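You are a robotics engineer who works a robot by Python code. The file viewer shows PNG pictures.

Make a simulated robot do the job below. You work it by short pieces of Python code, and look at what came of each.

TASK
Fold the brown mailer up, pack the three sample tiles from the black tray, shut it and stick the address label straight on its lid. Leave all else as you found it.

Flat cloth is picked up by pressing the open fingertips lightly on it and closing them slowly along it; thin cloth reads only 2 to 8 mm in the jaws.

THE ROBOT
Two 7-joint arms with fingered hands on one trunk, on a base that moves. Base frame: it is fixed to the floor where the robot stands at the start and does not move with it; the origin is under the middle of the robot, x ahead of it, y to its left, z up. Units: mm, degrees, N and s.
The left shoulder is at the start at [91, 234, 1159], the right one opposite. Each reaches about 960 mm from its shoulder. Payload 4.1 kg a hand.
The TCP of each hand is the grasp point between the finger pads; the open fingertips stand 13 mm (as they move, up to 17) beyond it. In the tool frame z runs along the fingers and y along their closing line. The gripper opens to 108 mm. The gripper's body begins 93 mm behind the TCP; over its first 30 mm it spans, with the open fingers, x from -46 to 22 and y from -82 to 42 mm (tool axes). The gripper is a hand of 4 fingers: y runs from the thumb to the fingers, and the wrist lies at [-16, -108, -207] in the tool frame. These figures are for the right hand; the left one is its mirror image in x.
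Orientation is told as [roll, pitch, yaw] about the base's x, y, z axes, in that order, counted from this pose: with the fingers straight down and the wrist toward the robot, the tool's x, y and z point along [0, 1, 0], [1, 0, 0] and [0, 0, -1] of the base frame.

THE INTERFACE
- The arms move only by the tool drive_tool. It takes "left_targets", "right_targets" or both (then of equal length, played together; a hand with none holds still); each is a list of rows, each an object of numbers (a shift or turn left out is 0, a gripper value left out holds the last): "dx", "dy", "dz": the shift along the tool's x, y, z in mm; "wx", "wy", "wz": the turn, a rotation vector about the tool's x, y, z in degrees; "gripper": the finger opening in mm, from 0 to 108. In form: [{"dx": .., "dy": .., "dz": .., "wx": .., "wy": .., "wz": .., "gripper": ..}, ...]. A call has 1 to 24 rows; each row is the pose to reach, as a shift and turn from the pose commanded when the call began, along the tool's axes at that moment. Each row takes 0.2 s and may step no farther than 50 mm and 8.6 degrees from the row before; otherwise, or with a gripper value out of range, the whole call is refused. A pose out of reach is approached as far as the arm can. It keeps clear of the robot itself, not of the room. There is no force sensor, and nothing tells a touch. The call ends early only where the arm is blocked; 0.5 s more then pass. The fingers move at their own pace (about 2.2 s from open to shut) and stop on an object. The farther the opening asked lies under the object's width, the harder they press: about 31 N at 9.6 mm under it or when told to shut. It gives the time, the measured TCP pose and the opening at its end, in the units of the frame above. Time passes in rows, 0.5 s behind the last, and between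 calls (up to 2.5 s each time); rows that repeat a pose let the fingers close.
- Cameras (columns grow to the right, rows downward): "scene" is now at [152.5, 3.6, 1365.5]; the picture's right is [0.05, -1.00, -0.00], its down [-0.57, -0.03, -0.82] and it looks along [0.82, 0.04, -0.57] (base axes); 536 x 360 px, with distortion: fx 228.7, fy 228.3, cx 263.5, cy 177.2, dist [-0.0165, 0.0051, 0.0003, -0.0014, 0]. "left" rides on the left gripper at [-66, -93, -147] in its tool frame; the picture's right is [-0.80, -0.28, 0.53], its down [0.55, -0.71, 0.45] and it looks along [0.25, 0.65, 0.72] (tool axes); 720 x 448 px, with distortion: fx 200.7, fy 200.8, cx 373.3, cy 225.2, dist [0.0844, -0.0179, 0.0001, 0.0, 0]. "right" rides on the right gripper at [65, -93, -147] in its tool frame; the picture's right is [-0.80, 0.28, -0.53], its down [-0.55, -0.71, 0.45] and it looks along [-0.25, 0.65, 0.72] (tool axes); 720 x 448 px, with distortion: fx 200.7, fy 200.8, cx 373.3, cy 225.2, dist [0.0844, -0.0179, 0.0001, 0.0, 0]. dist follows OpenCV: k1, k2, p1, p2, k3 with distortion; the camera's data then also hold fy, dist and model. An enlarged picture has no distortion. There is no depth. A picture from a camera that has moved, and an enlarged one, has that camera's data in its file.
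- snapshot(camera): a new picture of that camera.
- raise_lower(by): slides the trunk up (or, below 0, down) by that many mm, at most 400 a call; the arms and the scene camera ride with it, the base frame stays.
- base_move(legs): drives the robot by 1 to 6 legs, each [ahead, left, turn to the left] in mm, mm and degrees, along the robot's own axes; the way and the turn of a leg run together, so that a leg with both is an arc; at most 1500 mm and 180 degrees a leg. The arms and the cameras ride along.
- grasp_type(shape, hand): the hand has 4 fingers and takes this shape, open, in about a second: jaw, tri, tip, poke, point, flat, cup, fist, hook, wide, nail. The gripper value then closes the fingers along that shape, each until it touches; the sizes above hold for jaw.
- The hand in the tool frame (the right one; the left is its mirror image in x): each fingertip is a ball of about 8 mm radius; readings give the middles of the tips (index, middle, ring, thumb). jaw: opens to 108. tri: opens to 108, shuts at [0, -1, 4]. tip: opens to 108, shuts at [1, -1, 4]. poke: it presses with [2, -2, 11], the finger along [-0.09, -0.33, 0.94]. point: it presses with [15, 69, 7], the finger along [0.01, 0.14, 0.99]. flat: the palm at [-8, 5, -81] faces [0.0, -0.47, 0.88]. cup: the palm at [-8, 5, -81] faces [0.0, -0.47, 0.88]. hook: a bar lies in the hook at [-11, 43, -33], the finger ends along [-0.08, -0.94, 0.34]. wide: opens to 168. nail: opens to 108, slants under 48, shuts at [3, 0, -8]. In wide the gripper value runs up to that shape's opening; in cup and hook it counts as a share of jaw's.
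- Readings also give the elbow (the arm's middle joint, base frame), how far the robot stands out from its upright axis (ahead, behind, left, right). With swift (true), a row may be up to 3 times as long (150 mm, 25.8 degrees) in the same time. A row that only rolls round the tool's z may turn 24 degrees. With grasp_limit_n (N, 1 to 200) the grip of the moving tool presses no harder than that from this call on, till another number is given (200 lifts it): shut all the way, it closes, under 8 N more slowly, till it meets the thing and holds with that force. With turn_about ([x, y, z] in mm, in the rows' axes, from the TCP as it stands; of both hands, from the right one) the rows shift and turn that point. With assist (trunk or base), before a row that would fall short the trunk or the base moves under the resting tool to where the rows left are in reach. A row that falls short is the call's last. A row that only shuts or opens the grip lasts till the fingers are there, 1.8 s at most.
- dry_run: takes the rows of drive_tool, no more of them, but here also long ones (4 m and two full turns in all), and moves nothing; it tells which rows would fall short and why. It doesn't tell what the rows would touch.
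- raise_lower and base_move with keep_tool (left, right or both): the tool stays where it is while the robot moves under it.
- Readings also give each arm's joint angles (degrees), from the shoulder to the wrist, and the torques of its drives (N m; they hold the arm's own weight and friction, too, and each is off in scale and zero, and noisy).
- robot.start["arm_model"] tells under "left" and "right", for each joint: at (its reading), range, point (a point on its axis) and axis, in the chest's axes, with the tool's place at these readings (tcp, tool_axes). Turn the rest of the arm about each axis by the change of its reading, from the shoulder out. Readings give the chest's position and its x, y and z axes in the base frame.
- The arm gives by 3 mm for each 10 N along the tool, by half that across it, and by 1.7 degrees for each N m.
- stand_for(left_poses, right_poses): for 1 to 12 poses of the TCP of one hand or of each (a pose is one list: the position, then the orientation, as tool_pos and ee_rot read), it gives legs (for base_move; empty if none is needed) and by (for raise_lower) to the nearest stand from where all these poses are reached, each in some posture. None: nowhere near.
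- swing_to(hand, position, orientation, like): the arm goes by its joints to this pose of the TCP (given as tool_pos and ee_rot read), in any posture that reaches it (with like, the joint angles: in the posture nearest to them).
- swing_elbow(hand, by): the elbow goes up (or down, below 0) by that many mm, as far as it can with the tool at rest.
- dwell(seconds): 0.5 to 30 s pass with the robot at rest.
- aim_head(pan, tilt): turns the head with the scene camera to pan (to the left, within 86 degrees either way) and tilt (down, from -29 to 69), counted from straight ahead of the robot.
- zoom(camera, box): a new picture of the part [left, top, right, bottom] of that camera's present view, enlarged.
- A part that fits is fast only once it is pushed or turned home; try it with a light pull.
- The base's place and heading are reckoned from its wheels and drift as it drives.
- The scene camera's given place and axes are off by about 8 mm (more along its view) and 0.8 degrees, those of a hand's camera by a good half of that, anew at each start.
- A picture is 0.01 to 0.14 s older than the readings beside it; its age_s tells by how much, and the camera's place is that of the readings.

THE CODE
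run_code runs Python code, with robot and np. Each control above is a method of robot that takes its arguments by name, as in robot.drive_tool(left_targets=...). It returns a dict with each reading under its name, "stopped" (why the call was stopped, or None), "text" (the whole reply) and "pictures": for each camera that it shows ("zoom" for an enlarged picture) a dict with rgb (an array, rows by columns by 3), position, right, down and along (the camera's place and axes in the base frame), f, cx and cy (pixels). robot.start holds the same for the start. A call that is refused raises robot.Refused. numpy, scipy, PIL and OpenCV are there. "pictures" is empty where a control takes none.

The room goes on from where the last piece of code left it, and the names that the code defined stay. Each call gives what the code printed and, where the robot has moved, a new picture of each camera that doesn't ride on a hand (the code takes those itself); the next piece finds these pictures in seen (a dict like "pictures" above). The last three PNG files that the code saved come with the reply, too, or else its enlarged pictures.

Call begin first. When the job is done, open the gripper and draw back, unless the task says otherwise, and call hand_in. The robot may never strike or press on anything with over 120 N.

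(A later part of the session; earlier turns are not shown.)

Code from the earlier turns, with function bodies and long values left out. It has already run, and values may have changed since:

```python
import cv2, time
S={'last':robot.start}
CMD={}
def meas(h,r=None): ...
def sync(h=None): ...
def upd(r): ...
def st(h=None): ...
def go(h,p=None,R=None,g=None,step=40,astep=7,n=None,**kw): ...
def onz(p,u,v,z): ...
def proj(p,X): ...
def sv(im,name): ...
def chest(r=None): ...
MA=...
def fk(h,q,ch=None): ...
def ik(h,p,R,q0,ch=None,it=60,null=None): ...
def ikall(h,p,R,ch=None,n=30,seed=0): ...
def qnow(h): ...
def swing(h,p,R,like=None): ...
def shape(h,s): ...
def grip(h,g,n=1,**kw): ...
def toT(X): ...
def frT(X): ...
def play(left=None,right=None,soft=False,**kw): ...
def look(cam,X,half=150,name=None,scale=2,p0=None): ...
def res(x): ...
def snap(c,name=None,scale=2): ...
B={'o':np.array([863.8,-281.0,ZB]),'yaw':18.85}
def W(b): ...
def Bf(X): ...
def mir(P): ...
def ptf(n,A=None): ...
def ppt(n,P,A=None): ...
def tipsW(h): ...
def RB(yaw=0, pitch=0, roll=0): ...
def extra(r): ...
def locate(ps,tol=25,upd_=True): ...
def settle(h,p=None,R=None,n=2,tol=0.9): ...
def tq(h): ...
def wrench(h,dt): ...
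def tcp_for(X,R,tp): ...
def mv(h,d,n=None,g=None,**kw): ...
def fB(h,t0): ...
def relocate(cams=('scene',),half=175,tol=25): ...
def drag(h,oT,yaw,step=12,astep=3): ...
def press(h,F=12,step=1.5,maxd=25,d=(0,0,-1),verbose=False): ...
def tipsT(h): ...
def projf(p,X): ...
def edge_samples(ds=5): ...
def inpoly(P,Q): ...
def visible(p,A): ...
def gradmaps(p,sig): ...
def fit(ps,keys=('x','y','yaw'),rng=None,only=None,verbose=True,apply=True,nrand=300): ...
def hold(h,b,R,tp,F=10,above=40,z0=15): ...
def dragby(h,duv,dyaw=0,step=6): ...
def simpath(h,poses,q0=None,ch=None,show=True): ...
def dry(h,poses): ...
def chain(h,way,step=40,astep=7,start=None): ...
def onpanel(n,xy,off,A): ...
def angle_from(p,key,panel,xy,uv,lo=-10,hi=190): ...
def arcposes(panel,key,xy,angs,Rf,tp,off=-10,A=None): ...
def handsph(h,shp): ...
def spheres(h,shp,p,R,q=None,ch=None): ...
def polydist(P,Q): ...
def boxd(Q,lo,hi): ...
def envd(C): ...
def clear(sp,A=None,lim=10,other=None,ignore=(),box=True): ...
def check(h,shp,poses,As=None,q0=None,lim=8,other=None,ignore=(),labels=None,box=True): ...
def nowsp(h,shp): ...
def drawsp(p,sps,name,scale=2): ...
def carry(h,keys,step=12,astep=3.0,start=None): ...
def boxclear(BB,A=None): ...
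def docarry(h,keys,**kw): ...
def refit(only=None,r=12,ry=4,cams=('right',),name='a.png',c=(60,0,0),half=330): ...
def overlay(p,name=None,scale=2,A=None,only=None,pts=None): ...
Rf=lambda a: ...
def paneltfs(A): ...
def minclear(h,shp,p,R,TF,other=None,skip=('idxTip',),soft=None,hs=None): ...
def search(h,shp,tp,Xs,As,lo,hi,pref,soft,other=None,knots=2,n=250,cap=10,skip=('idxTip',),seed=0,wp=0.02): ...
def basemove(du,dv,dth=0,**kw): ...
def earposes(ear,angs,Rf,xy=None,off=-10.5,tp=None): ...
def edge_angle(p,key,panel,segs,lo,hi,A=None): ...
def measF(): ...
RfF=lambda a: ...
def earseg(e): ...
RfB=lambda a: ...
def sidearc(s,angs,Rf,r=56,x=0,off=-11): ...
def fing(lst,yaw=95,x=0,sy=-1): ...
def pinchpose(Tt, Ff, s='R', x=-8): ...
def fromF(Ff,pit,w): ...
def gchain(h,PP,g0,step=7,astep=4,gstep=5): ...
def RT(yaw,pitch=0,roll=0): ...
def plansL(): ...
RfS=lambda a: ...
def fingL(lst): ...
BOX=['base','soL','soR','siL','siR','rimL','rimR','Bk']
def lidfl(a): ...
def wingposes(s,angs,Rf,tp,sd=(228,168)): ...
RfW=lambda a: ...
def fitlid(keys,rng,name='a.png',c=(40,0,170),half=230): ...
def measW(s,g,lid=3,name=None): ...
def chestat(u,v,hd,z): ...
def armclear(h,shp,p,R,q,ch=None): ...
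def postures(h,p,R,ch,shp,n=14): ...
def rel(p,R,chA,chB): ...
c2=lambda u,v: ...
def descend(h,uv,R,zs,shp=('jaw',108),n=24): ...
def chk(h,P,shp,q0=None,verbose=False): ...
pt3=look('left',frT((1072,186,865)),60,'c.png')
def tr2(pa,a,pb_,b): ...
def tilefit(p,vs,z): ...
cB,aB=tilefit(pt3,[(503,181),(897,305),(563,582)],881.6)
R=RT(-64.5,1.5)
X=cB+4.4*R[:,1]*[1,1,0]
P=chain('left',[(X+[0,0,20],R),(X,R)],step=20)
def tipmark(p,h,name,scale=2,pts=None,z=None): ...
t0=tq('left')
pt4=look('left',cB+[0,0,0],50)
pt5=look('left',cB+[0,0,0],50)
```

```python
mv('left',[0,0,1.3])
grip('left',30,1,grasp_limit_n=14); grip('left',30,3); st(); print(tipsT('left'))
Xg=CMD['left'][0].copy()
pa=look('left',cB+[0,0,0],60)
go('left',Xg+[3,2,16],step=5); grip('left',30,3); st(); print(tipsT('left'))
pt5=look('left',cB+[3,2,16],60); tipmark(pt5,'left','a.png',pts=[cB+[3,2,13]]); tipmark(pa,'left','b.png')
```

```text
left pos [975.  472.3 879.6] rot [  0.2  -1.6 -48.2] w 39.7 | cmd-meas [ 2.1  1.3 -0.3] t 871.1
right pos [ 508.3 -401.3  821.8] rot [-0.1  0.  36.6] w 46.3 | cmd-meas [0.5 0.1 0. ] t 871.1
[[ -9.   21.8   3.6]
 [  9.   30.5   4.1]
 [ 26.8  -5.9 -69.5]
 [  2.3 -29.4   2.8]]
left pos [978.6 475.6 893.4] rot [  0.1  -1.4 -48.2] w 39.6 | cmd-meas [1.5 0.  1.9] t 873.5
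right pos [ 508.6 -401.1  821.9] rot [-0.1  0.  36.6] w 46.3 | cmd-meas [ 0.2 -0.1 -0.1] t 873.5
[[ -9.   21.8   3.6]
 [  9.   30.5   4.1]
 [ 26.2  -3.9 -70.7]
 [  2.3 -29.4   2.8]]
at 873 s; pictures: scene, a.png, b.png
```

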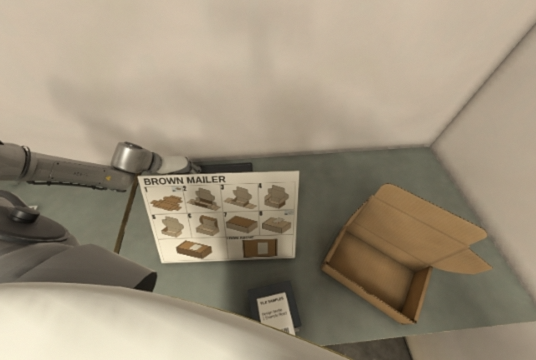

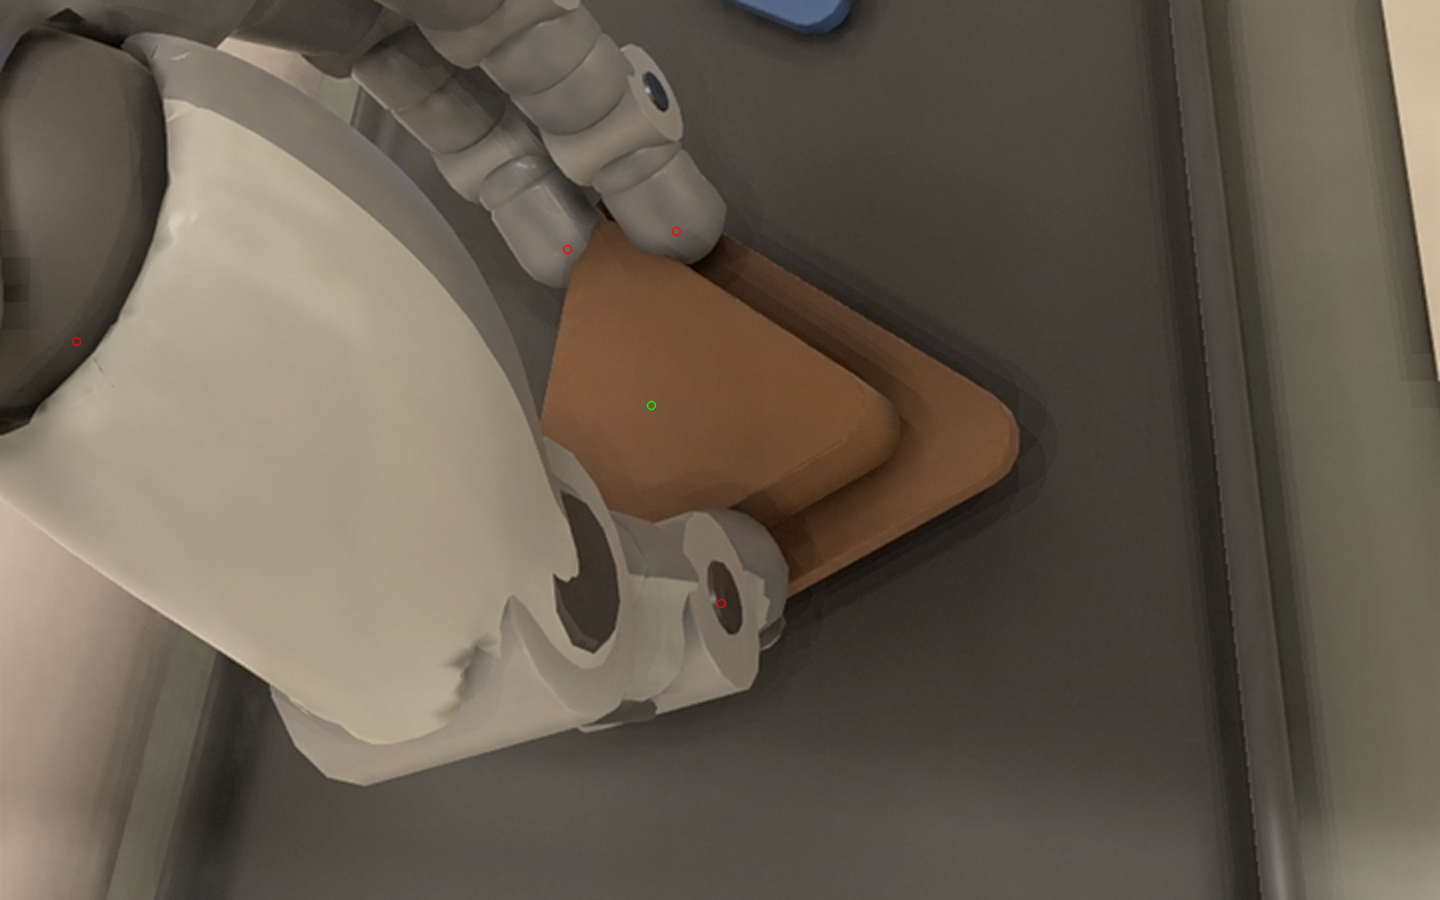

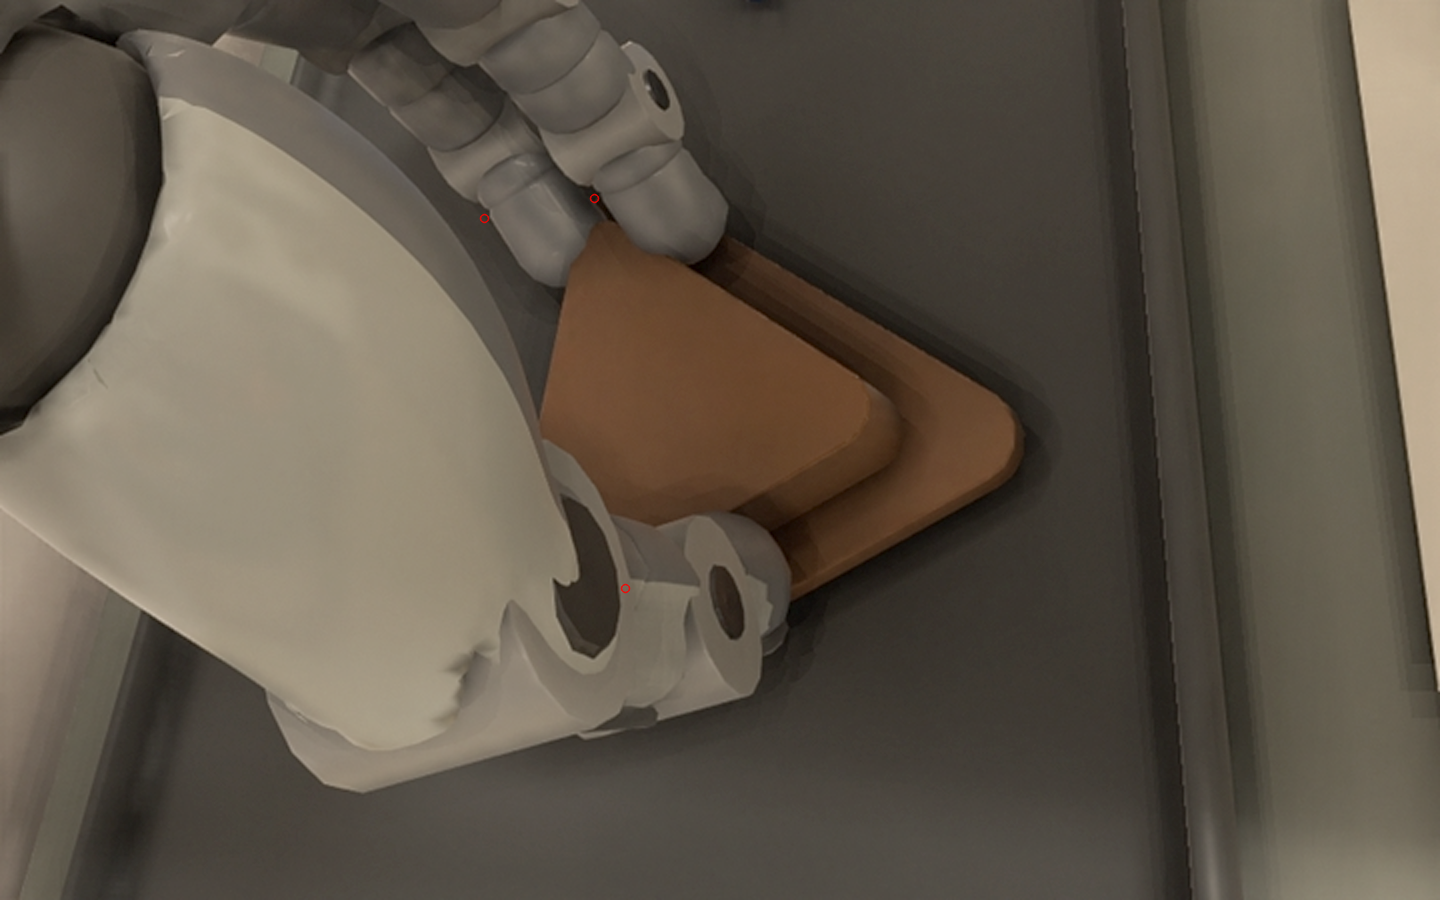

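```python
def tobox(y,x=0,z=60):
    Rb=RB(0,1.5); return [(frT((1100,toT(CMD['left'][0])[1],945)),RT(-78,1.5)),(frT((1100,toT(CMD['left'][0])[1],1190)),RT(-78,1.5)),(frT((990,-160,1200)),RT(-62,1.5)),(frT((790,-250,1205)),RT(-48,1.5)),(W([-50,y+20,330]),Rb),(W([-25,y,180]),Rb),(W([x-5,y,110]),Rb),(W([x,y,z]),Rb)]
way=tobox(0,-2)
P=chain('left',way,step=35,astep=6); print(len(P)); chk('left',P,('jaw',45),verbose=True)
check('left',('jaw',55),way[2:]+[(W([-2,0,20]),RB(0,1.5))],lim=25,other=nowsp('right',('jaw',45)))
for y in (63,-63): check('left',('jaw',62),[(W([2,y,z]),RB(0,1.5)) for z in (180,110,60,20)],q0=[35,-4,-92,83,-3,-81,89],lim=25)
```

```text
43
[1082.8  181.4  911.9] [ 29.  80. -84.  88.  -3.  15.  64.] 0 35 board cam
[1091.4  181.4  928.4] [ 34.  81. -89.  86.  -5.  20.  65.] 0 43 board cam
[1100.   181.4  945. ] [ 39.  82. -92.  84.  -8.  26.  65.] 0 52 board cam
[1100.   181.4  980. ] [ 43.  85. -94.  88. -10.  26.  69.] 0 50 board cam
[1100.   181.4 1015. ] [ 47.  89. -96.  91. -12.  27.  73.] 0 62 wallB wrist
[1100.   181.4 1050. ] [ 51.  93. -97.  93. -15.  29.  78.] 0 65 wallB wrist
[1100.   181.4 1085. ] [ 56.  96. -99.  95. -19.  31.  83.] 0 67 wallB palm
[1100.   181.4 1120. ] [ 60.  99. -99.  96. -23.  34.  88.] 0 67 wallB palm
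[1100.   181.4 1155. ] [ 64. 101. -99.  97. -26.  37.  93.] 0 67 wallB palm
[1100.   181.4 1190. ] [ 68. 103. -98.  98. -29.  41.  98.] 0 67 wallB palm
[1090.   150.4 1190.9] [ 69. 102. -98. 102. -34.  37. 105.] 0 77 wallB palm
[1080.   119.3 1191.8] [ 72. 101. -99. 105. -40.  33. 114.] 0 87 wallB palm
[1070.    88.3 1192.7] [ 74.  99. -99. 108. -46.  31. 124.] 0 97 wallB palm
[1060.    57.3 1193.6] [  78.   97. -101.  110.  -54.   28.  136.] 0 107 wallB palm
[1050.    26.2 1194.5] [  83.   94. -103.  112.  -63.   26.  149.] 0 117 wallB palm
[1040.    -4.8 1195.5] [  87.   90. -106.  113.  -72.   25.  163.] 0 125 wallB wrist
[1030.   -35.8 1196.4] [ 107.   82. -128.  115.  -73.   16.  172.] 1 135 wallB wrist
[1020.   -66.9 1197.3] [ 121.   70. -147.  116.  -63.    2.  172.] 24 147 wallB palm
[1010.   -97.9 1198.2] [ 126.   62. -147.  119.  -48.   -7.  165.] 121 157 wallB palm
[1000.  -129.  1199.1] [ 122.   61. -147.  126.  -10.  -15.  128.] 55 167 wallB palm
[ 990. -160. 1200.] [ 121.   57. -147.  127.   -0.  -20.  124.] 1 165 board palm
[ 961.4 -172.9 1200.7] [ 122.   53. -147.  132.    2.  -26.  127.] 0 158 board palm
[ 932.9 -185.7 1201.4] [ 123.   49. -145.  135.    5.  -32.  131.] 0 155 board palm
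[ 904.3 -198.6 1202.1] [ 124.   45. -144.  139.    8.  -38.  134.] 0 156 board palm
[ 875.7 -211.4 1202.9] [ 125.   40. -141.  141.   12.  -43.  138.] 0 158 board palm
[ 847.1 -224.3 1203.6] [ 127.   35. -138.  144.   17.  -48.  142.] 0 165 board palm
[ 818.6 -237.1 1204.3] [ 130.   29. -136.  144.   20.  -50.  149.] 11 177 board palm
[ 790. -250. 1205.] [ 135.   23. -134.  144.   24.  -51.  156.] 17 193 board palm
[ 770.5 -271.3 1201.8] [ 136.   18. -130.  143.   30.  -51.  159.] 0 206 board palm
[ 751.1 -292.5 1198.7] [ 138.   13. -126.  141.   36.  -51.  160.] 0 222 board palm
[ 731.6 -313.8 1195.5] [ 140.    9. -123.  138.   42.  -50.  161.] 0 240 board palm
[ 712.1 -335.1 1192.4] [ 142.    5. -120.  135.   48.  -49.  162.] 0 260 board palm
[ 692.7 -356.3 1189.2] [ 145.    1. -116.  131.   54.  -48.  161.] 0 282 board palm
[ 693.9 -362.6 1159.2] [ 141.   -2. -118.  129.   51.  -50.  163.] 0 269 board palm
[ 695.1 -368.9 1129.2] [ 138.   -6. -120.  126.   49.  -51.  165.] 0 260 board palm
[ 696.3 -375.2 1099.2] [ 134.   -9. -122.  122.   47.  -52.  166.] 0 251 board palm
[ 697.5 -381.5 1069.2] [ 131.  -12. -125.  119.   45.  -52.  167.] 0 243 board palm
[ 698.7 -387.8 1039.2] [ 127.  -16. -127.  115.   44.  -52.  168.] 0 237 board palm
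[ 703.3 -391.7 1015.9] [ 124.  -18. -130.  112.   43.  -52.  168.] 0 229 board palm
[ 707.9 -395.5  992.5] [ 121.  -20. -132.  108.   42.  -51.  168.] 0 210 table palm
[ 712.4 -399.4  969.2] [ 118.  -21. -135.  105.   41.  -50.  169.] 0 187 table palm
[ 714.3 -401.1  944.2] [ 114.  -23. -138.  101.   40.  -50.  168.] 0 162 table palm
[ 716.2 -402.7  919.2] [ 107.  -23. -139.   97.   39.  -52.  165.] 0 137 table palm
err 121.4 margin 0 clear 35 board cam q [ 107.  -23. -139.   97.   39.  -52.  165.]
0 j4:10 
1 ERR52 j4:0 
2 j4:12 
3 j2:20 
4 j2:16 
5 j2:14 
6 j2:11 table:thTip=9 table:idxTip=10 table:midTip=10 base:thTip=8 base:idxTip=9 base:midTip=9 F:th=21
0 j6:13 board:elbow=26 lid:mid=18 lid:ring=24 tuck:mid=22 wL:ring=22
1 j6:22 board:elbow=29 lid:mid=19 wL:palm=18 wL:ring=22
2 j6:29 board:elbow=33 Bk:mid=25 lid:mid=20 eBL:ring=23 eBL:ringTip=25 wL:palm=18 wL:ring=22 rimL:ring=19 siL:ring=18 siL:ringTip=19
3 j2:29 table:thTip=9 table:idxTip=10 table:midTip=10 board:elbow=38 base:thTip=8 base:idxTip=9 base:midTip=9 F:th=24 Bk:mid=20 lid:mid=24 eBL:ring=20 eBL:ringTip=25 wL:palm=19 wL:ring=23 soL:ring=23 rimL:ring=15 rimL:palm=24 siL:ring=15 siL:ringTip=19 siL:palm=24
0 j2:10 lid:mid=18 lid:ring=24 tuck:mid=22
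1 j2:11 lid:mid=19
2 j2:11 Bk:mid=25 lid:mid=20
3 j2:10 table:thTip=9 table:idxTip=10 table:midTip=10 base:thTip=8 base:idxTip=9 base:midTip=9 F:th=24 Bk:mid=20 lid:mid=24
at 873 s; pictures: none, as the robot has not moved
```

```python
pA,RA=frT((1020,170,1220)),RT(-70,1.5)
pBx,RBx=W([-50,0,350]),RB(0,1.5)
qA=chk('left',chain('left',way[:2]+[(pA,RA)],step=35,astep=6),('jaw',45))
for q,mg,P_ in sorted(ikall('left',pBx,RBx,None,40),key=lambda a:-a[1])[:14]:
    P2=chain('left',way[5:]+[(W([0,0,20]),RBx)],start=(pBx,RBx))
    print(q.round(),round(mg),toT(P_[3]).round(),end=' | '); chk('left',P2,('jaw',45),q0=q)
```

```text
err 0.0 margin 28 clear 35 board cam q [ 69. 115. -98. 116. -41.  32. 116.]
[ 111.    5.  -83.  109. -115.   86.  -65.] 28 [ 871. -144. 1551.] | err 0.0 margin 10 clear 97 table palm q [  81.  -13. -113.   77. -143.   66.  -61.]
[ 107.    5.  -80.  109. -118.   90.  -67.] 25 [ 882. -142. 1524.] | err 0.0 margin 12 clear 97 table palm q [  78.  -11. -110.   77. -146.   68.  -65.]
[110.   7. -93. 129.  58. -87. 136.] 15 [ 882. -135. 1545.] | err 0.0 margin 12 clear 97 table palm q [  80.  -11. -129.   90.   29.  -68.  140.]
[  96.    3.  -72.  110. -126.  101.  -74.] 14 [ 898. -136. 1456.] | err 0.0 margin 11 clear 95 board elbow q [  69.   -7. -102.   79. -153.   73.  -73.]
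[  95.    5.  -85.  129.   52. -102.  127.] 13 [ 906. -128. 1450.] | err 0.0 margin 15 clear 89 board elbow q [  71.   -7. -122.   89.   23.  -74.  129.]
[  93.    4.  -84.  129.   51. -104.  125.] 11 [ 907. -127. 1436.] | err 0.0 margin 13 clear 85 board elbow q [  69.   -6. -121.   89.   22.  -74.  128.]
[  88.    2.  -67.  111. -132.  108.  -81.] 7 [ 900. -132. 1406.] | err 0.0 margin 5 clear 70 board elbow q [  63.   -5.  -97.   80. -159.   76.  -80.]
[  88.    3.  -82.  128.   48. -109.  122.] 6 [ 906. -125. 1402.] | err 0.0 margin 9 clear 72 board elbow q [  66.   -5. -118.   89.   20.  -76.  124.]
[  85.    2.  -81.  128.   46. -112.  119.] 3 [ 903. -123. 1378.] | err 0.0 margin 6 clear 63 board elbow q [  64.   -5. -116.   88.   18.  -77.  122.]
[  80.   -1.  -62.  112. -139.  115.  -88.] 0 [ 892. -128. 1356.] | err 0.1 margin 0 clear 52 board elbow q [  58.   -4.  -91.   81. -164.   78.  -86.]
[  80.   -1.  -62.  112. -139.  115.  -88.] 0 [ 892. -128. 1356.] | err 0.1 margin 0 clear 52 board elbow q [  58.   -4.  -91.   81. -164.   78.  -86.]
[  81.    1.  -79.  127.   43. -115.  116.] 0 [ 898. -121. 1355.] | err 0.0 margin 4 clear 56 board elbow q [  61.   -4. -114.   88.   16.  -78.  119.]
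[  81.    1.  -79.  127.   43. -115.  116.] 0 [ 898. -121. 1355.] | err 0.0 margin 4 clear 56 board elbow q [  61.   -4. -114.   88.   16.  -78.  119.]
[  80.   -1.  -62.  112. -139.  115.  -88.] 0 [ 892. -128. 1356.] | err 0.1 margin 0 clear 52 board elbow q [  58.   -4.  -91.   81. -164.   78.  -86.]
at 873 s; pictures: none, as the robot has not moved
```

```python
def chk(h,P,shp,q0=None,verbose=False,ch=None):
    q=qnow(h) if q0 is None else q0; m=MA[h]; worst=(99,0); cl=(999,); err=0
    for ps_ in P:
        q,e,PP=ik(h,ps_[0],ps_[1],q,ch); err=max(err,e); mg=np.minimum(q-m['rng'][:,0],m['rng'][:,1]-q); worst=min(worst,(mg.min(),mg.argmin()+1)); c=armclear(h,shp,ps_[0],ps_[1],q,ch); cl=min(cl,c)
        if verbose: print(toT(ps_[0]),q.round(),round(e),round(c[0]),c[1],c[2])
    print('err',round(err,1),'margin j%d:%d'%(worst[1],worst[0]),'clear',round(cl[0]),cl[1],cl[2],'q',q.round(),'elbow',toT(PP[3]).round()); return q
for S2 in [(300,-70,-28.7),(220,-100,-18.7),(200,-100,-8.7),(200,-150,-18.7),(150,-150,-8.7)]:
    ch2=chestat(*S2,1422); s=rel(pA,RA,chest(),ch2); print(S2,toT(s[0]))
    for y in (0,63,-63):
        P2=chain('left',[(W([-60,y,360]),RBx),(W([-25,y,180]),RBx),(W([0,y,100]),RBx),(W([0,y,20]),RBx)],start=s,step=35,astep=6); chk('left',P2,('jaw',45),q0=qA,ch=ch2)
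```

```text
(300, -70, -28.7) [ 913.9  -71.2 1219.3]
err 368.4 margin j4:0 clear 45 disp elbow q [  -6.  -20.    1.  110. -164.   64.  172.] elbow [ 428.  -40. 1060.]
err 299.3 margin j4:0 clear 39 disp elbow q [  -5.  -13.    4.  110. -164.   65.  172.] elbow [ 461.   -7. 1047.]
err 437.6 margin j2:0 clear 55 disp elbow q [  -6.  -23.   -2.  107. -164.   61.  172.] elbow [ 411.  -55. 1069.]
(220, -100, -18.7) [ 824.8    5.4 1219.3]
err 252.9 margin j5:0 clear 63 disp fore q [   6.  -10.   -3.   96. -164.   63.  172.] elbow [ 432.  -42. 1051.]
err 191.5 margin j5:0 clear 53 disp fore q [   7.   -4.   -1.   96. -164.   63.  172.] elbow [ 463.  -10. 1047.]
err 308.9 margin j5:0 clear 78 disp elbow q [   5.  -17.   -5.   96. -164.   62.  172.] elbow [ 401.  -73. 1061.]
(200, -100, -8.7) [ 777.3  108.8 1219.3]
err 210.4 margin j5:0 clear 71 disp fore q [  14.  -11.  -11.   85. -164.   60.  172.] elbow [ 438.  -36. 1066.]
err 149.5 margin j5:0 clear 64 disp fore q [  16.   -4.   -9.   84. -164.   60.  172.] elbow [ 467.   -5. 1063.]
err 269.0 margin j5:0 clear 89 disp fore q [  13.  -17.  -13.   84. -164.   59.  172.] elbow [ 410.  -67. 1073.]
(200, -150, -18.7) [ 804.8  -44.6 1219.3]
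err 220.4 margin j5:0 clear 59 disp fore q [   4.   -5.   -2.   99. -164.   64.  172.] elbow [ 422.  -57. 1045.]
err 159.7 margin j5:0 clear 49 disp fore q [   5.    1.    1.   97. -164.   64.  172.] elbow [ 453.  -23. 1044.]
err 281.7 margin j5:0 clear 75 disp elbow q [   3.  -12.   -4.   99. -164.   64.  172.] elbow [ 391.  -90. 1051.]
(150, -150, -8.7) [ 727.3   58.8 1219.3]
err 141.5 margin j5:0 clear 70 disp fore q [  17.   -4.   -8.   83. -164.   60.  172.] elbow [ 425.  -54. 1065.]
err 150.8 margin j5:0 clear 65 disp fore q [  18.    2.   -7.   81. -164.   59.  172.] elbow [ 453.  -22. 1068.]
err 202.2 margin j5:0 clear 87 disp fore q [  15.  -10.  -10.   84. -164.   60.  172.] elbow [ 397.  -86. 1067.]
at 873 s; pictures: none, as the robot has not moved
```

```python
def simswing(h,qa,qb,shp,ch=None,n=12):
    for s in np.linspace(0,1,n+1):
        q=qa+(qb-qa)*s; t,Rt,P_,A_=fk(h,q,ch); N,C,r=spheres(h,shp,t,Rt,q,ch); D=envd(C); b=min(((D[k]-r).min(),k) for k in D)
        print(toT(t).round(),'tilt',round(np.degrees(np.arccos(-Rt[2,2]))),'elbow',toT(P_[3]).round(),round(b[0]),b[1],clear((N,C,r),lim=60,ignore=tuple(D)))
S2=(180,-150,-8.7); ch2=chestat(*S2,1422)
pC,RC=W([-130,40,330]),RBx
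for q,mg,P_ in sorted(ikall('left',pC,RC,ch2,30),key=lambda a:-a[1])[:8]:
    P2=chain('left',[(W([-25,0,180]),RBx),(W([0,0,100]),RBx),(W([0,0,20]),RBx)],start=(pC,RC))
    print(q.round(),round(mg),toT(P_[3]).round(),end=' | '); chk('left',P2,('jaw',45),q0=q,ch=ch2)
```

```text
[  68.   50.  -59.  131. -130.   88. -106.] 13 [ 737.   84. 1384.] | err 0.0 margin j5:5 clear 97 table palm q [  51.   26.  -74.   82. -158.   55. -114.] elbow [ 675.  -11. 1216.]
[  66.   50.  -57.  131. -131.   90. -107.] 13 [ 735.   85. 1374.] | err 0.0 margin j5:5 clear 97 table palm q [  50.   26.  -72.   82. -159.   56. -115.] elbow [ 671.   -8. 1210.]
[  37.   25.  -21.  133. -150.  115. -143.] 0 [ 639.   34. 1167.] | err 1.3 margin j5:0 clear 97 table palm q [  38.   22.  -55.   83. -164.   59. -132.] elbow [ 622.   11. 1151.]
[  37.   24.  -20.  133. -150.  115. -144.] 0 [ 637.   32. 1165.] | err 1.3 margin j5:0 clear 97 table palm q [  38.   22.  -55.   83. -164.   59. -132.] elbow [ 622.   11. 1151.]
[  37.   27.  -46.  143.   22. -115.   59.] 0 [ 635.   38. 1163.] | err 0.0 margin j6:6 clear 83 disp fore q [ 29.  17. -62.  87.   1. -61.  59.] elbow [ 564.   10. 1105.]
[  38.   27.  -46.  143.   22. -115.   59.] 0 [ 636.   39. 1164.] | err 0.0 margin j4:6 clear 83 disp fore q [ 29.  17. -63.  87.   1. -61.  59.] elbow [ 565.   11. 1105.]
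[  37.   27.  -46.  143.   22. -115.   59.] 0 [ 635.   38. 1163.] | err 0.0 margin j6:6 clear 83 disp fore q [ 29.  17. -62.  87.   1. -61.  59.] elbow [ 565.   10. 1105.]
at 873 s; pictures: none, as the robot has not moved
```

```python
for S2 in [(60,-160,-8.7),(110,-130,-8.7),(100,-60,-8.7)]:
    ch2=chestat(*S2,1422); print(S2,toT(rel(pA,RA,chest(),ch2)[0]))
    pC,RC=W([-90,60,330]),RBx
    L=[a for a in sorted(ikall('left',pC,RC,ch2,24),key=lambda a:-a[1]) if a[0][5]<0][:2]
    for q,mg,P_ in L:
        for y in (63,-63):
            P2=chain('left',[(W([-25,y,180]),RBx),(W([0,y,100]),RBx),(W([0,y,20]),RBx)],start=(pC,RC))
            print(q.round(),round(mg),toT(P_[3]).round(),end=' | '); chk('left',P2,('jaw',45),q0=q,ch=ch2)
    if S2[0]==60: simswing('left',qA,L[0][0],('jaw',45),ch2)
```

```text
(60, -160, -8.7) [ 637.3   48.8 1219.3]
[  98.   61. -114.  123.   39.  -46.   95.] 21 [ 603.   92. 1545.] | err 0.0 margin j4:24 clear 97 table palm q [  64.   33. -110.   71.   17.  -28.   99.] elbow [ 595.  -14. 1289.]
[  98.   61. -114.  123.   39.  -46.   95.] 21 [ 603.   92. 1545.] | err 0.0 margin j4:23 clear 97 table palm q [  67.   21. -113.   72.   20.  -38.  105.] elbow [ 577.  -93. 1284.]
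[ 82.  62. -93. 124.  43. -57.  83.] 20 [ 610.  118. 1474.] | err 0.0 margin j4:24 clear 97 table palm q [ 57.  33. -96.  72.  20. -33.  83.] elbow [ 580.    5. 1254.]
[ 82.  62. -93. 124.  43. -57.  83.] 20 [ 610.  118. 1474.] | err 0.0 margin j4:22 clear 97 table palm q [  60.   22. -100.   72.   19.  -42.   91.] elbow [ 563.  -69. 1245.]
[ 637.   49. 1219.] tilt 1 elbow [ 375.  356. 1553.] 267 board 
[ 658.   -3. 1230.] tilt 8 elbow [ 403.  347. 1543.] 254 board 
[ 675.  -50. 1241.] tilt 14 elbow [ 429.  336. 1535.] 243 board 
[ 691.  -93. 1251.] tilt 18 elbow [ 455.  321. 1529.] 234 board 
[ 704. -132. 1258.] tilt 22 elbow [ 480.  303. 1524.] 226 board 
[ 714. -168. 1262.] tilt 23 elbow [ 503.  284. 1521.] 218 board 
[ 721. -200. 1261.] tilt 24 elbow [ 524.  261. 1520.] 213 board 
[ 724. -228. 1257.] tilt 23 elbow [ 544.  237. 1521.] 210 board 
[ 724. -253. 1248.] tilt 21 elbow [ 561.  211. 1523.] 209 board 
[ 720. -273. 1236.] tilt 18 elbow [ 576.  183. 1526.] 211 board 
[ 712. -288. 1221.] tilt 13 elbow [ 588.  154. 1531.] 215 board 
[ 702. -297. 1205.] tilt 8 elbow [ 597.  123. 1538.] 219 board 
[ 688. -300. 1189.] tilt 1 elbow [ 603.   92. 1545.] 224 board 
(110, -130, -8.7) [ 687.3   78.8 1219.3]
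[  97.   56. -111.  128.   38.  -54.  101.] 16 [ 660.   91. 1539.] | err 0.0 margin j4:20 clear 96 disp wrist q [  65.   30. -111.   77.   15.  -35.  104.] elbow [ 642.   -2. 1288.]
[  97.   56. -111.  128.   38.  -54.  101.] 16 [ 660.   91. 1539.] | err 0.0 margin j4:19 clear 97 table palm q [  68.   17. -114.   74.   20.  -44.  108.] elbow [ 615.  -90. 1282.]
[ 81.  57. -90. 128.  40. -66.  88.] 16 [ 668.  117. 1457.] | err 0.0 margin j4:19 clear 97 table palm q [ 56.  31. -96.  77.  17. -40.  88.] elbow [ 625.   23. 1246.]
[ 81.  57. -90. 128.  40. -66.  88.] 16 [ 668.  117. 1457.] | err 0.0 margin j4:19 clear 97 table palm q [  60.   18. -100.   74.   18.  -48.   94.] elbow [ 602.  -63. 1237.]
(100, -60, -8.7) [ 677.3  148.8 1219.3]
[  99.   46. -110.  118.   44.  -52.  101.] 26 [ 653.   93. 1540.] | err 0.0 margin j4:30 clear 97 table palm q [  68.   19. -113.   63.   25.  -31.  100.] elbow [ 612.   -3. 1282.]
[  99.   46. -110.  118.   44.  -52.  101.] 26 [ 653.   93. 1540.] | err 0.1 margin j2:28 clear 97 table palm q [  70.    5. -116.   57.   32.  -37.  102.] elbow [ 565.  -86. 1275.]
[ 85.  47. -92. 118.  44. -65.  89.] 26 [ 665.  117. 1462.] | err 0.0 margin j4:30 clear 97 table palm q [ 61.  20. -99.  63.  25. -36.  86.] elbow [ 601.   17. 1248.]
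[ 85.  47. -92. 118.  44. -65.  89.] 26 [ 665.  117. 1462.] | err 0.1 margin j2:28 clear 97 table palm q [  64.    6. -103.   56.   28.  -42.   90.] elbow [ 557.  -68. 1242.]
at 873 s; pictures: none, as the robot has not moved
```

```python
def liftout():
    v=toT(CMD['left'][0])[1]
    play(left=chain('left',[(frT((1100,v,945)),RT(-78,1.5))],step=15,astep=4))
    play(left=chain('left',[(frT((1100,v,1190)),RT(-78,1.5)),(pA,RA)],step=30,astep=5)); print('lifted',toT(meas('left')[0]),S['last']['left_width'],qnow('left'))
liftout()
basemove(-345,0,0,keep_tool='right'); st()
r=upd(robot.aim_head(pan=0,tilt=48))
pl=snap('left','a.png',1)
```

```text
lifted [1018.6  170.1 1217.7] 38.4 [ 64.6 116.1 -93.5 116.6 -38.9  32.  114.1]
None [] [104.5, -10.6, -8.2] T [ 97.3 -39.5   0. ]
left pos [ 599.1  354.5 1218.4] rot [  0.1  -1.6 -53.6] w 38.8 | cmd-meas [0. 0. 0.] t 886.5
right pos [ 510.1 -399.7  821.1] rot [-0.2 -0.1 36.6] w 46.3 | cmd-meas [0. 0. 0.] t 886.5
at 888 s; pictures: scene, a.png
```

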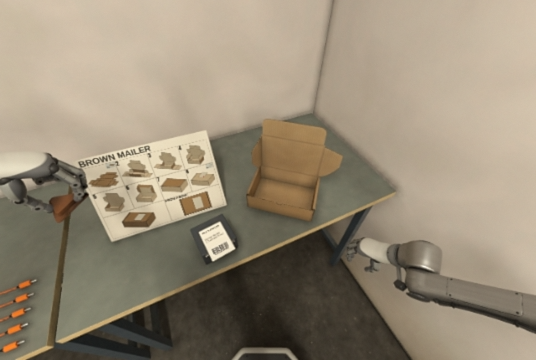

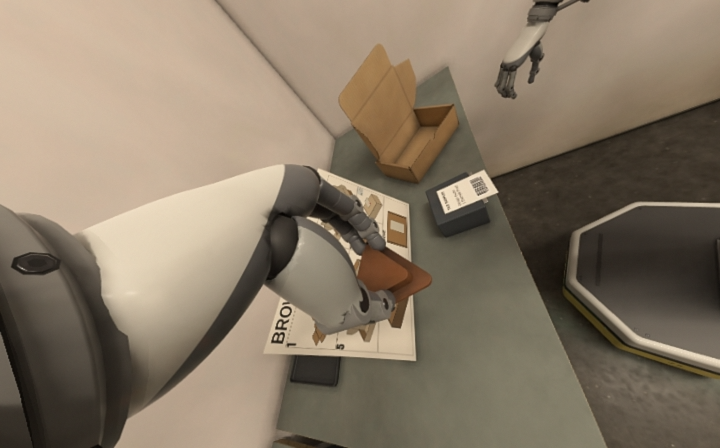

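```python
pz=look('left',meas('left')[0],60,'a.png',1.5); print(tipsT('left'))
pLabL=look('left',frT((600,-90,935)),110,'b.png'); pLabS=look('scene',frT((600,-90,935)),110,'c.png')
o0=B['o'].copy(); y0=B['yaw']
ps_=refit(only=BOX,r=15,ry=3,cams=('left',),name=None,c=(0,0,60),half=220); print(B['o']-o0,B['yaw']-y0)
```

```text
[[ -9.9  22.9   4.3]
 [  8.7  30.6   4.3]
 [ 26.2  -3.9 -70.7]
 [  2.5 -28.    2. ]]
fit {'x': 799.7, 'y': -186.3, 'yaw': -24.0} score 747 of 1241 T [ 715.2 -403.3  859.2]
[-2.6 -0.1  0. ] 0.08713589862763982
at 888 s; pictures: a.png, b.png, c.png
```

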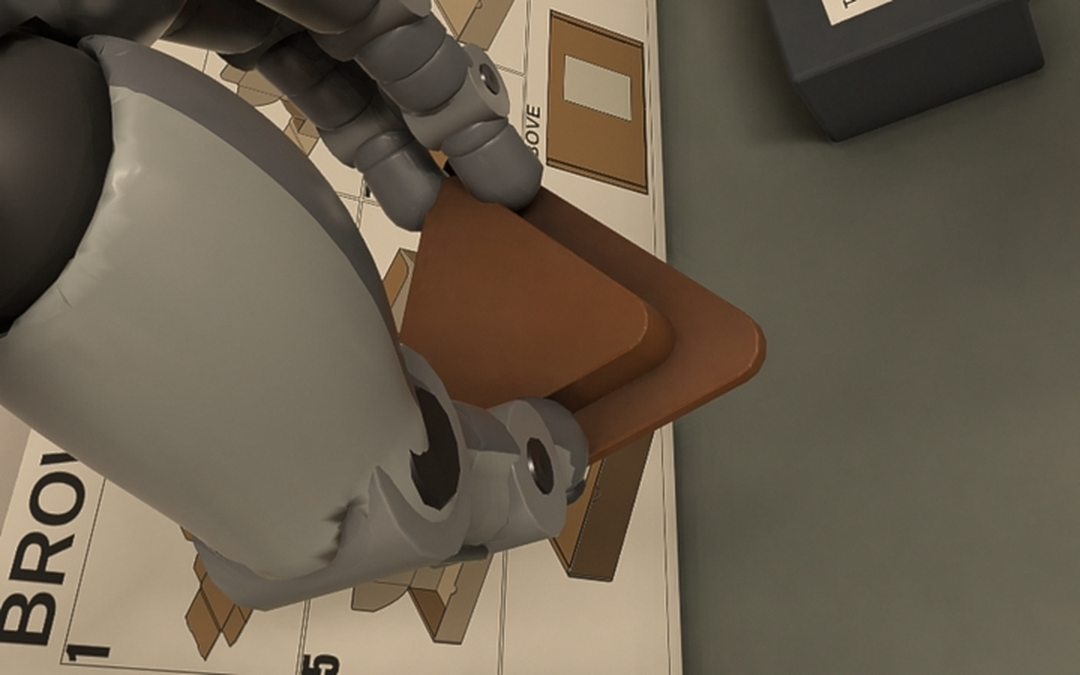

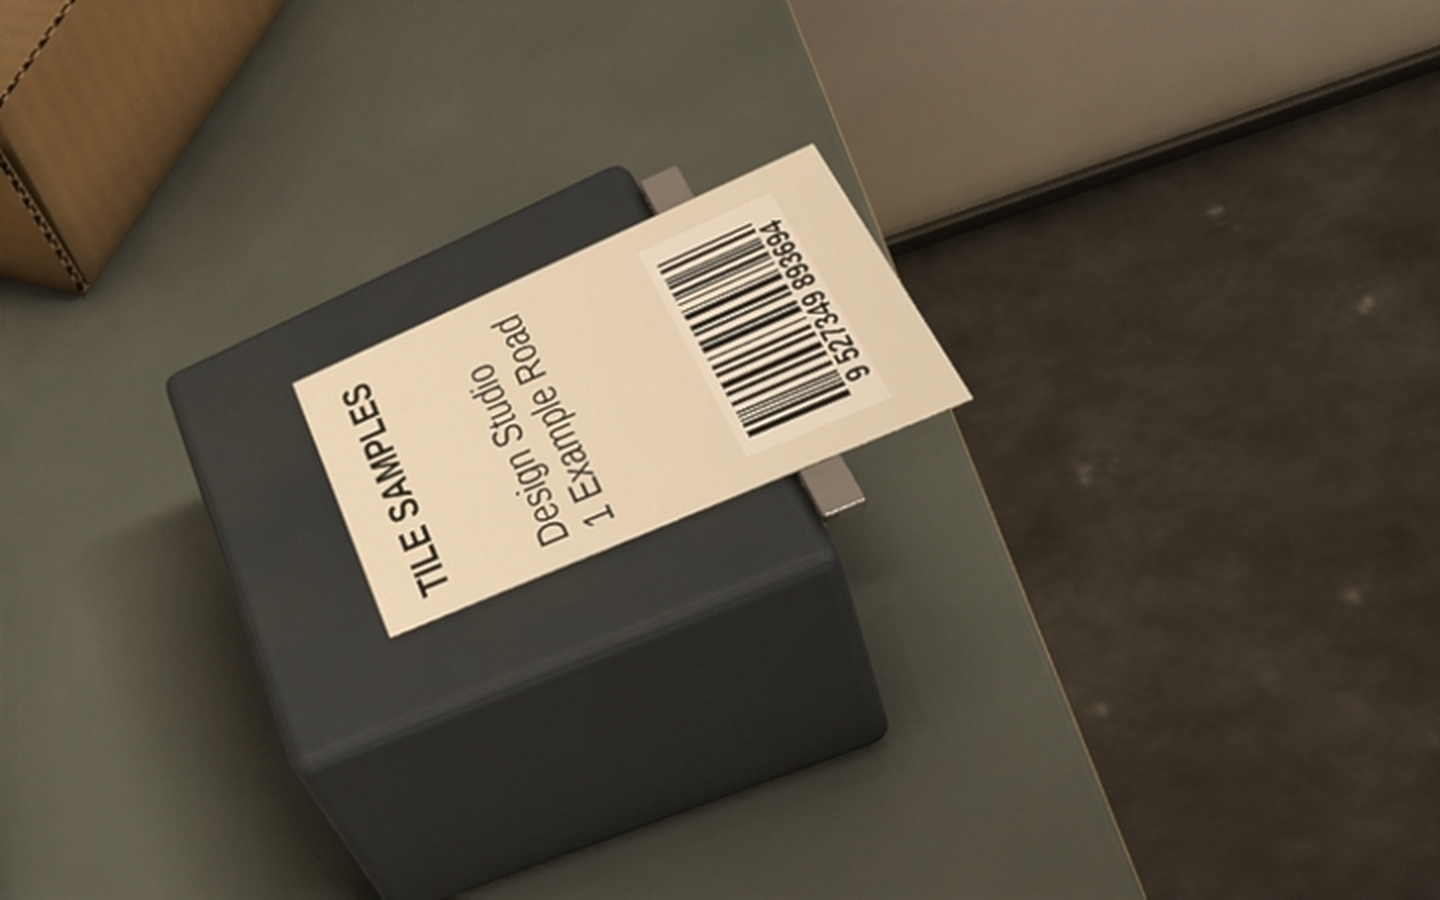

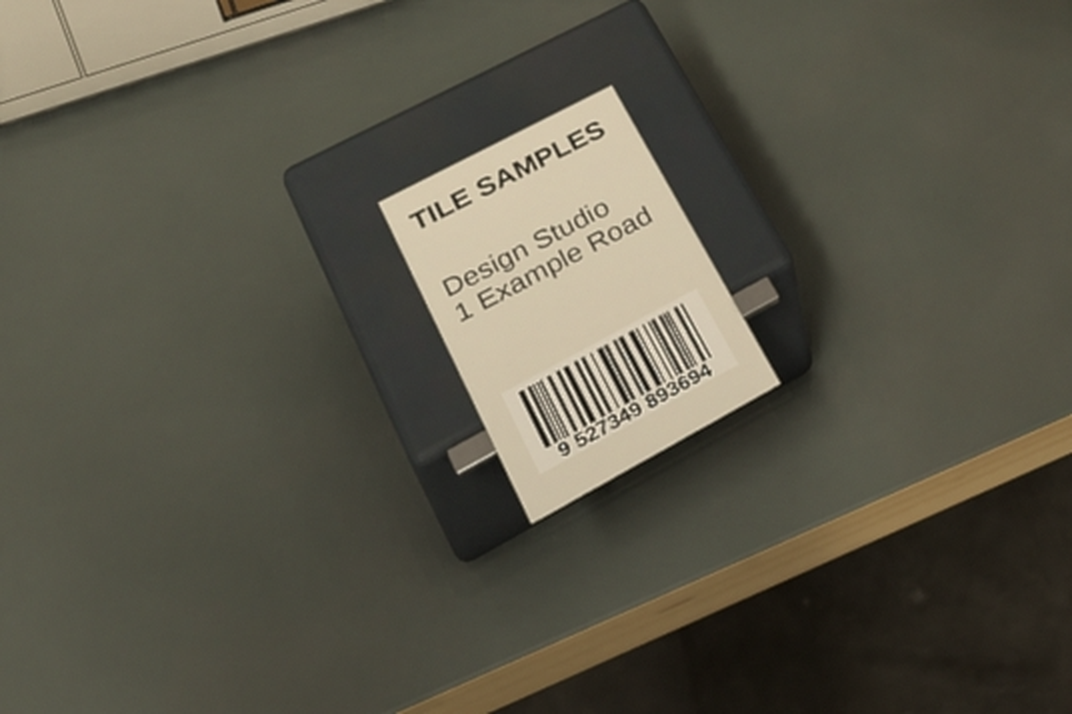

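```python
LAB=[]
for a,b in [((378,202),(390,637)),((612,85),(292,383)),((780,384),(814,144)),((532,523),(973,399))]:
    X_,e=tr2(pLabS,a,pLabL,b); LAB.append(X_); print(toT(X_),e)
LAB=np.array(LAB); print(np.linalg.norm(LAB-np.roll(LAB,1,0),axis=1))
for a,b in [((457,474),(864,499)),((778,299),(690,190)),((446,450),(824,514))]:
    X_,e=tr2(pLabS,a,pLabL,b); print('bar',toT(X_),e)
def toboxswing():
    Rb=RB(0,1.5); pC=W([-90,60,330]); q=ik('left',pC,Rb,[85,47,-92,118,44,-65,89])[0]
    swing('left',pC,Rb,like=q); print(qnow('left'),S['last']['left_width'])
toboxswing()
Rb=RB(0,1.5)
P=chain('left',[(W([-25,0,180]),Rb),(W([-3,0,110]),Rb)],step=25); chk('left',P,('jaw',45)); play(left=P); settle('left'); st()
ps_=refit(only=BOX,r=6,ry=2,cams=('left',),name=None,c=(0,0,60),half=220); overlay(ps_[1],'a.png',2,only=BOX)
```

```text
[658.1 -55.8 934. ] [0.4 0.4]
[ 667.9 -131.5  933.9] [0.5 0.5]
[ 554.5 -145.9  933.2] [0.2 0.2]
[545.  -70.7 933. ] [0.2 0.2]
[114.1  76.3 114.3  75.9]
bar [567.5 -55.7 932.6] [0.5 0.5]
bar [ 580.6 -153.6  926.5] [1.9 1.9]
bar [574.9 -54.6 933.4] [0.3 0.3]
Traceback (most recent call last):
  File "code135", line 11, in <module>
    toboxswing()
    ~~~~~~~~~~^^
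  File "code135", line 10, in toboxswing
    swing('left',pC,Rb,like=q); print(qnow('left'),S['last']['left_width'])
    ~~~~~^^^^^^^^^^^^^^^^^^^^^
  File "code13", line 5, in swing
    r=upd(robot.swing_to(hand=h,position=[float(x) for x in p],orientation=[float(x) for x in e],**kw)); sync(h)
          ~~~~~~~~~~~~~~^^^^^^^^^^^^^^^^^^^^^^^^^^^^^^^^^^^^^^^^^^^^^^^^^^^^^^^^^^^^^^^^^^^^^^^^^^^^^^
Refused: it found no way there; nothing moved
at 888 s; pictures: scene
```

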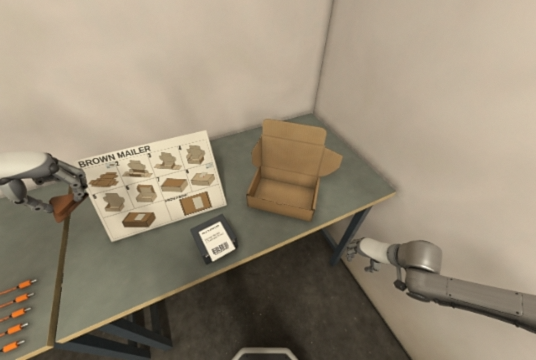

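```python
Rb=RB(0,1.5); pC=W([-90,60,330]); qC,e,_=ik('left',pC,Rb,[85,47,-92,118,44,-65,89]); print(qC,e,qnow('left'))
def jpath(h,qa,qb,n=24): return [fk(h,qa+(qb-qa)*s)[:2] for s in np.linspace(0,1,n+1)[1:]]
JP=jpath('left',qnow('left'),qC)
P=chain('left',JP[2::3],step=30,astep=5); chk('left',P,('jaw',45),verbose=True); dry('left',P)
```

```text
[ 86.2  44.1 -91.4 115.6  45.  -65.1  88.8] 0.00243762572507059 [ 64.6 116.4 -93.5 116.8 -38.8  31.9 113.9]
[ 685.9  150.3 1223.8] [ 65. 114. -93. 116. -37.  29. 115.] 0 279 board palm
[ 697.4  128.5 1229.2] [ 66. 112. -93. 116. -35.  26. 114.] 0 275 board palm
[ 708.8  106.7 1234.6] [ 67. 110. -93. 117. -32.  23. 113.] 0 272 board palm
[ 720.2   84.9 1240. ] [ 67. 107. -93. 117. -28.  20. 111.] 0 269 board palm
[ 729.6   64.8 1245. ] [ 67. 105. -92. 116. -27.  17. 112.] 0 266 board palm
[ 738.9   44.7 1250. ] [ 67. 103. -92. 116. -26.  14. 112.] 0 264 board palm
[ 748.3   24.6 1255. ] [ 67. 101. -91. 116. -24.  11. 112.] 0 262 board palm
[ 757.6    4.5 1260. ] [ 67.  98. -89. 116. -22.   9. 112.] 0 260 board palm
[ 766.3  -19.4 1264.3] [ 70.  95. -91. 115. -23.   5. 115.] 0 257 board palm
[ 775.1  -43.3 1268.7] [ 72.  92. -93. 114. -23.   2. 118.] 0 255 board palm
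[ 783.8  -67.3 1273. ] [ 75.  89. -94. 113. -22.  -2. 120.] 0 253 board palm
[ 788.2  -88.8 1273.6] [ 79.  86. -99. 113. -21.  -5. 122.] 0 251 board palm
[ 792.5 -110.3 1274.2] [  83.   83. -103.  113.  -19.   -9.  123.] 0 248 board palm
[ 796.9 -131.9 1274.8] [  85.   80. -105.  112.  -16.  -13.  124.] 0 246 board palm
[ 795.7 -160.8 1269.6] [  91.   75. -111.  112.  -11.  -18.  125.] 0 241 board palm
[ 794.5 -189.7 1264.3] [  94.   70. -114.  112.   -6.  -22.  125.] 0 236 board palm
[ 784.5 -214.4 1253.9] [  99.   65. -119.  113.    1.  -26.  125.] 0 231 board palm
[ 774.6 -239.1 1243.5] [ 102.   60. -122.  112.    7.  -30.  126.] 0 227 board palm
[ 755.9 -258.  1230.1] [ 106.   54. -125.  113.   14.  -32.  125.] 0 229 board palm
[ 737.2 -276.9 1216.6] [ 110.   48. -128.  113.   22.  -34.  125.] 0 234 board palm
[ 720.  -284.3 1207.5] [ 112.   44. -130.  114.   27.  -35.  124.] 0 242 board palm
[ 702.7 -291.8 1198.3] [ 115.   40. -132.  114.   33.  -35.  123.] 0 252 board palm
[ 685.4 -299.3 1189.2] [ 118.   36. -133.  114.   39.  -35.  122.] 0 263 board palm
err 0.1 margin j3:13 clear 227 board palm q [ 118.   36. -133.  114.   39.  -35.  122.] elbow [ 605.   36. 1626.]
every row is in reach
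at 888 s; pictures: scene
```

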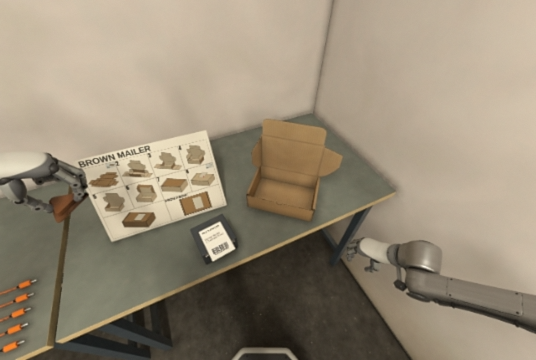

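```python
play(left=P); print(qnow('left'),toT(S['last']['left_elbow']),S['last']['left_width'])
dz=1480-S['last']['left_elbow'][2]
r=upd(robot.swing_elbow(hand='left',by=float(dz))); sync('left'); print(r['stopped'],qnow('left'),toT(S['last']['left_elbow']))
P=chain('left',[(W([-25,0,180]),Rb),(W([-3,0,110]),Rb)],step=25); chk('left',P,('jaw',45))
```

```text
[ 113.2   39.2 -126.3  116.    41.2  -40.9  115. ] [ 621.8   55.6 1604.3] 38.1
None [ 90.   44.9 -95.5 116.9  45.4 -62.9  91.8] [ 666.5  116.  1478.3]
err 0.0 margin j4:31 clear 187 table palm q [  73.   19. -102.   76.   33.  -47.   91.] elbow [ 621.   -5. 1314.]
at 894 s; pictures: scene
```

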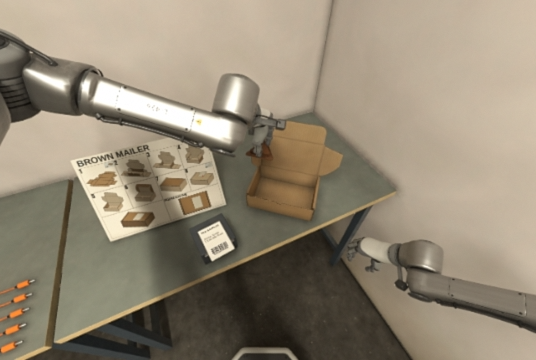

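```python
play(left=P); settle('left'); st()
p=snap('left'); fit([p],('x','y','yaw'),{'x':6,'y':6,'yaw':2},only=BOX); overlay(p,'a.png',2,only=BOX); print(Bf(meas('left')[0]))
```

```text
left pos [ 797.8 -187.7  967.3] rot [ -0.1  -1.6 -24.1] w 38.3 | cmd-meas [-0.9  2.6  1.9] t 898.9
right pos [ 510.4 -401.5  822.6] rot [-0.1 -0.2 36.6] w 46.3 | cmd-meas [-0.3  1.8 -1.5] t 898.9
fit {'x': 798.0, 'y': -185.1, 'yaw': -24.3} score 250 of 701 T [ 714.  -401.6  859.2]
[  0.9  -2.5 108.1]
at 899 s; pictures: scene, a.png
```

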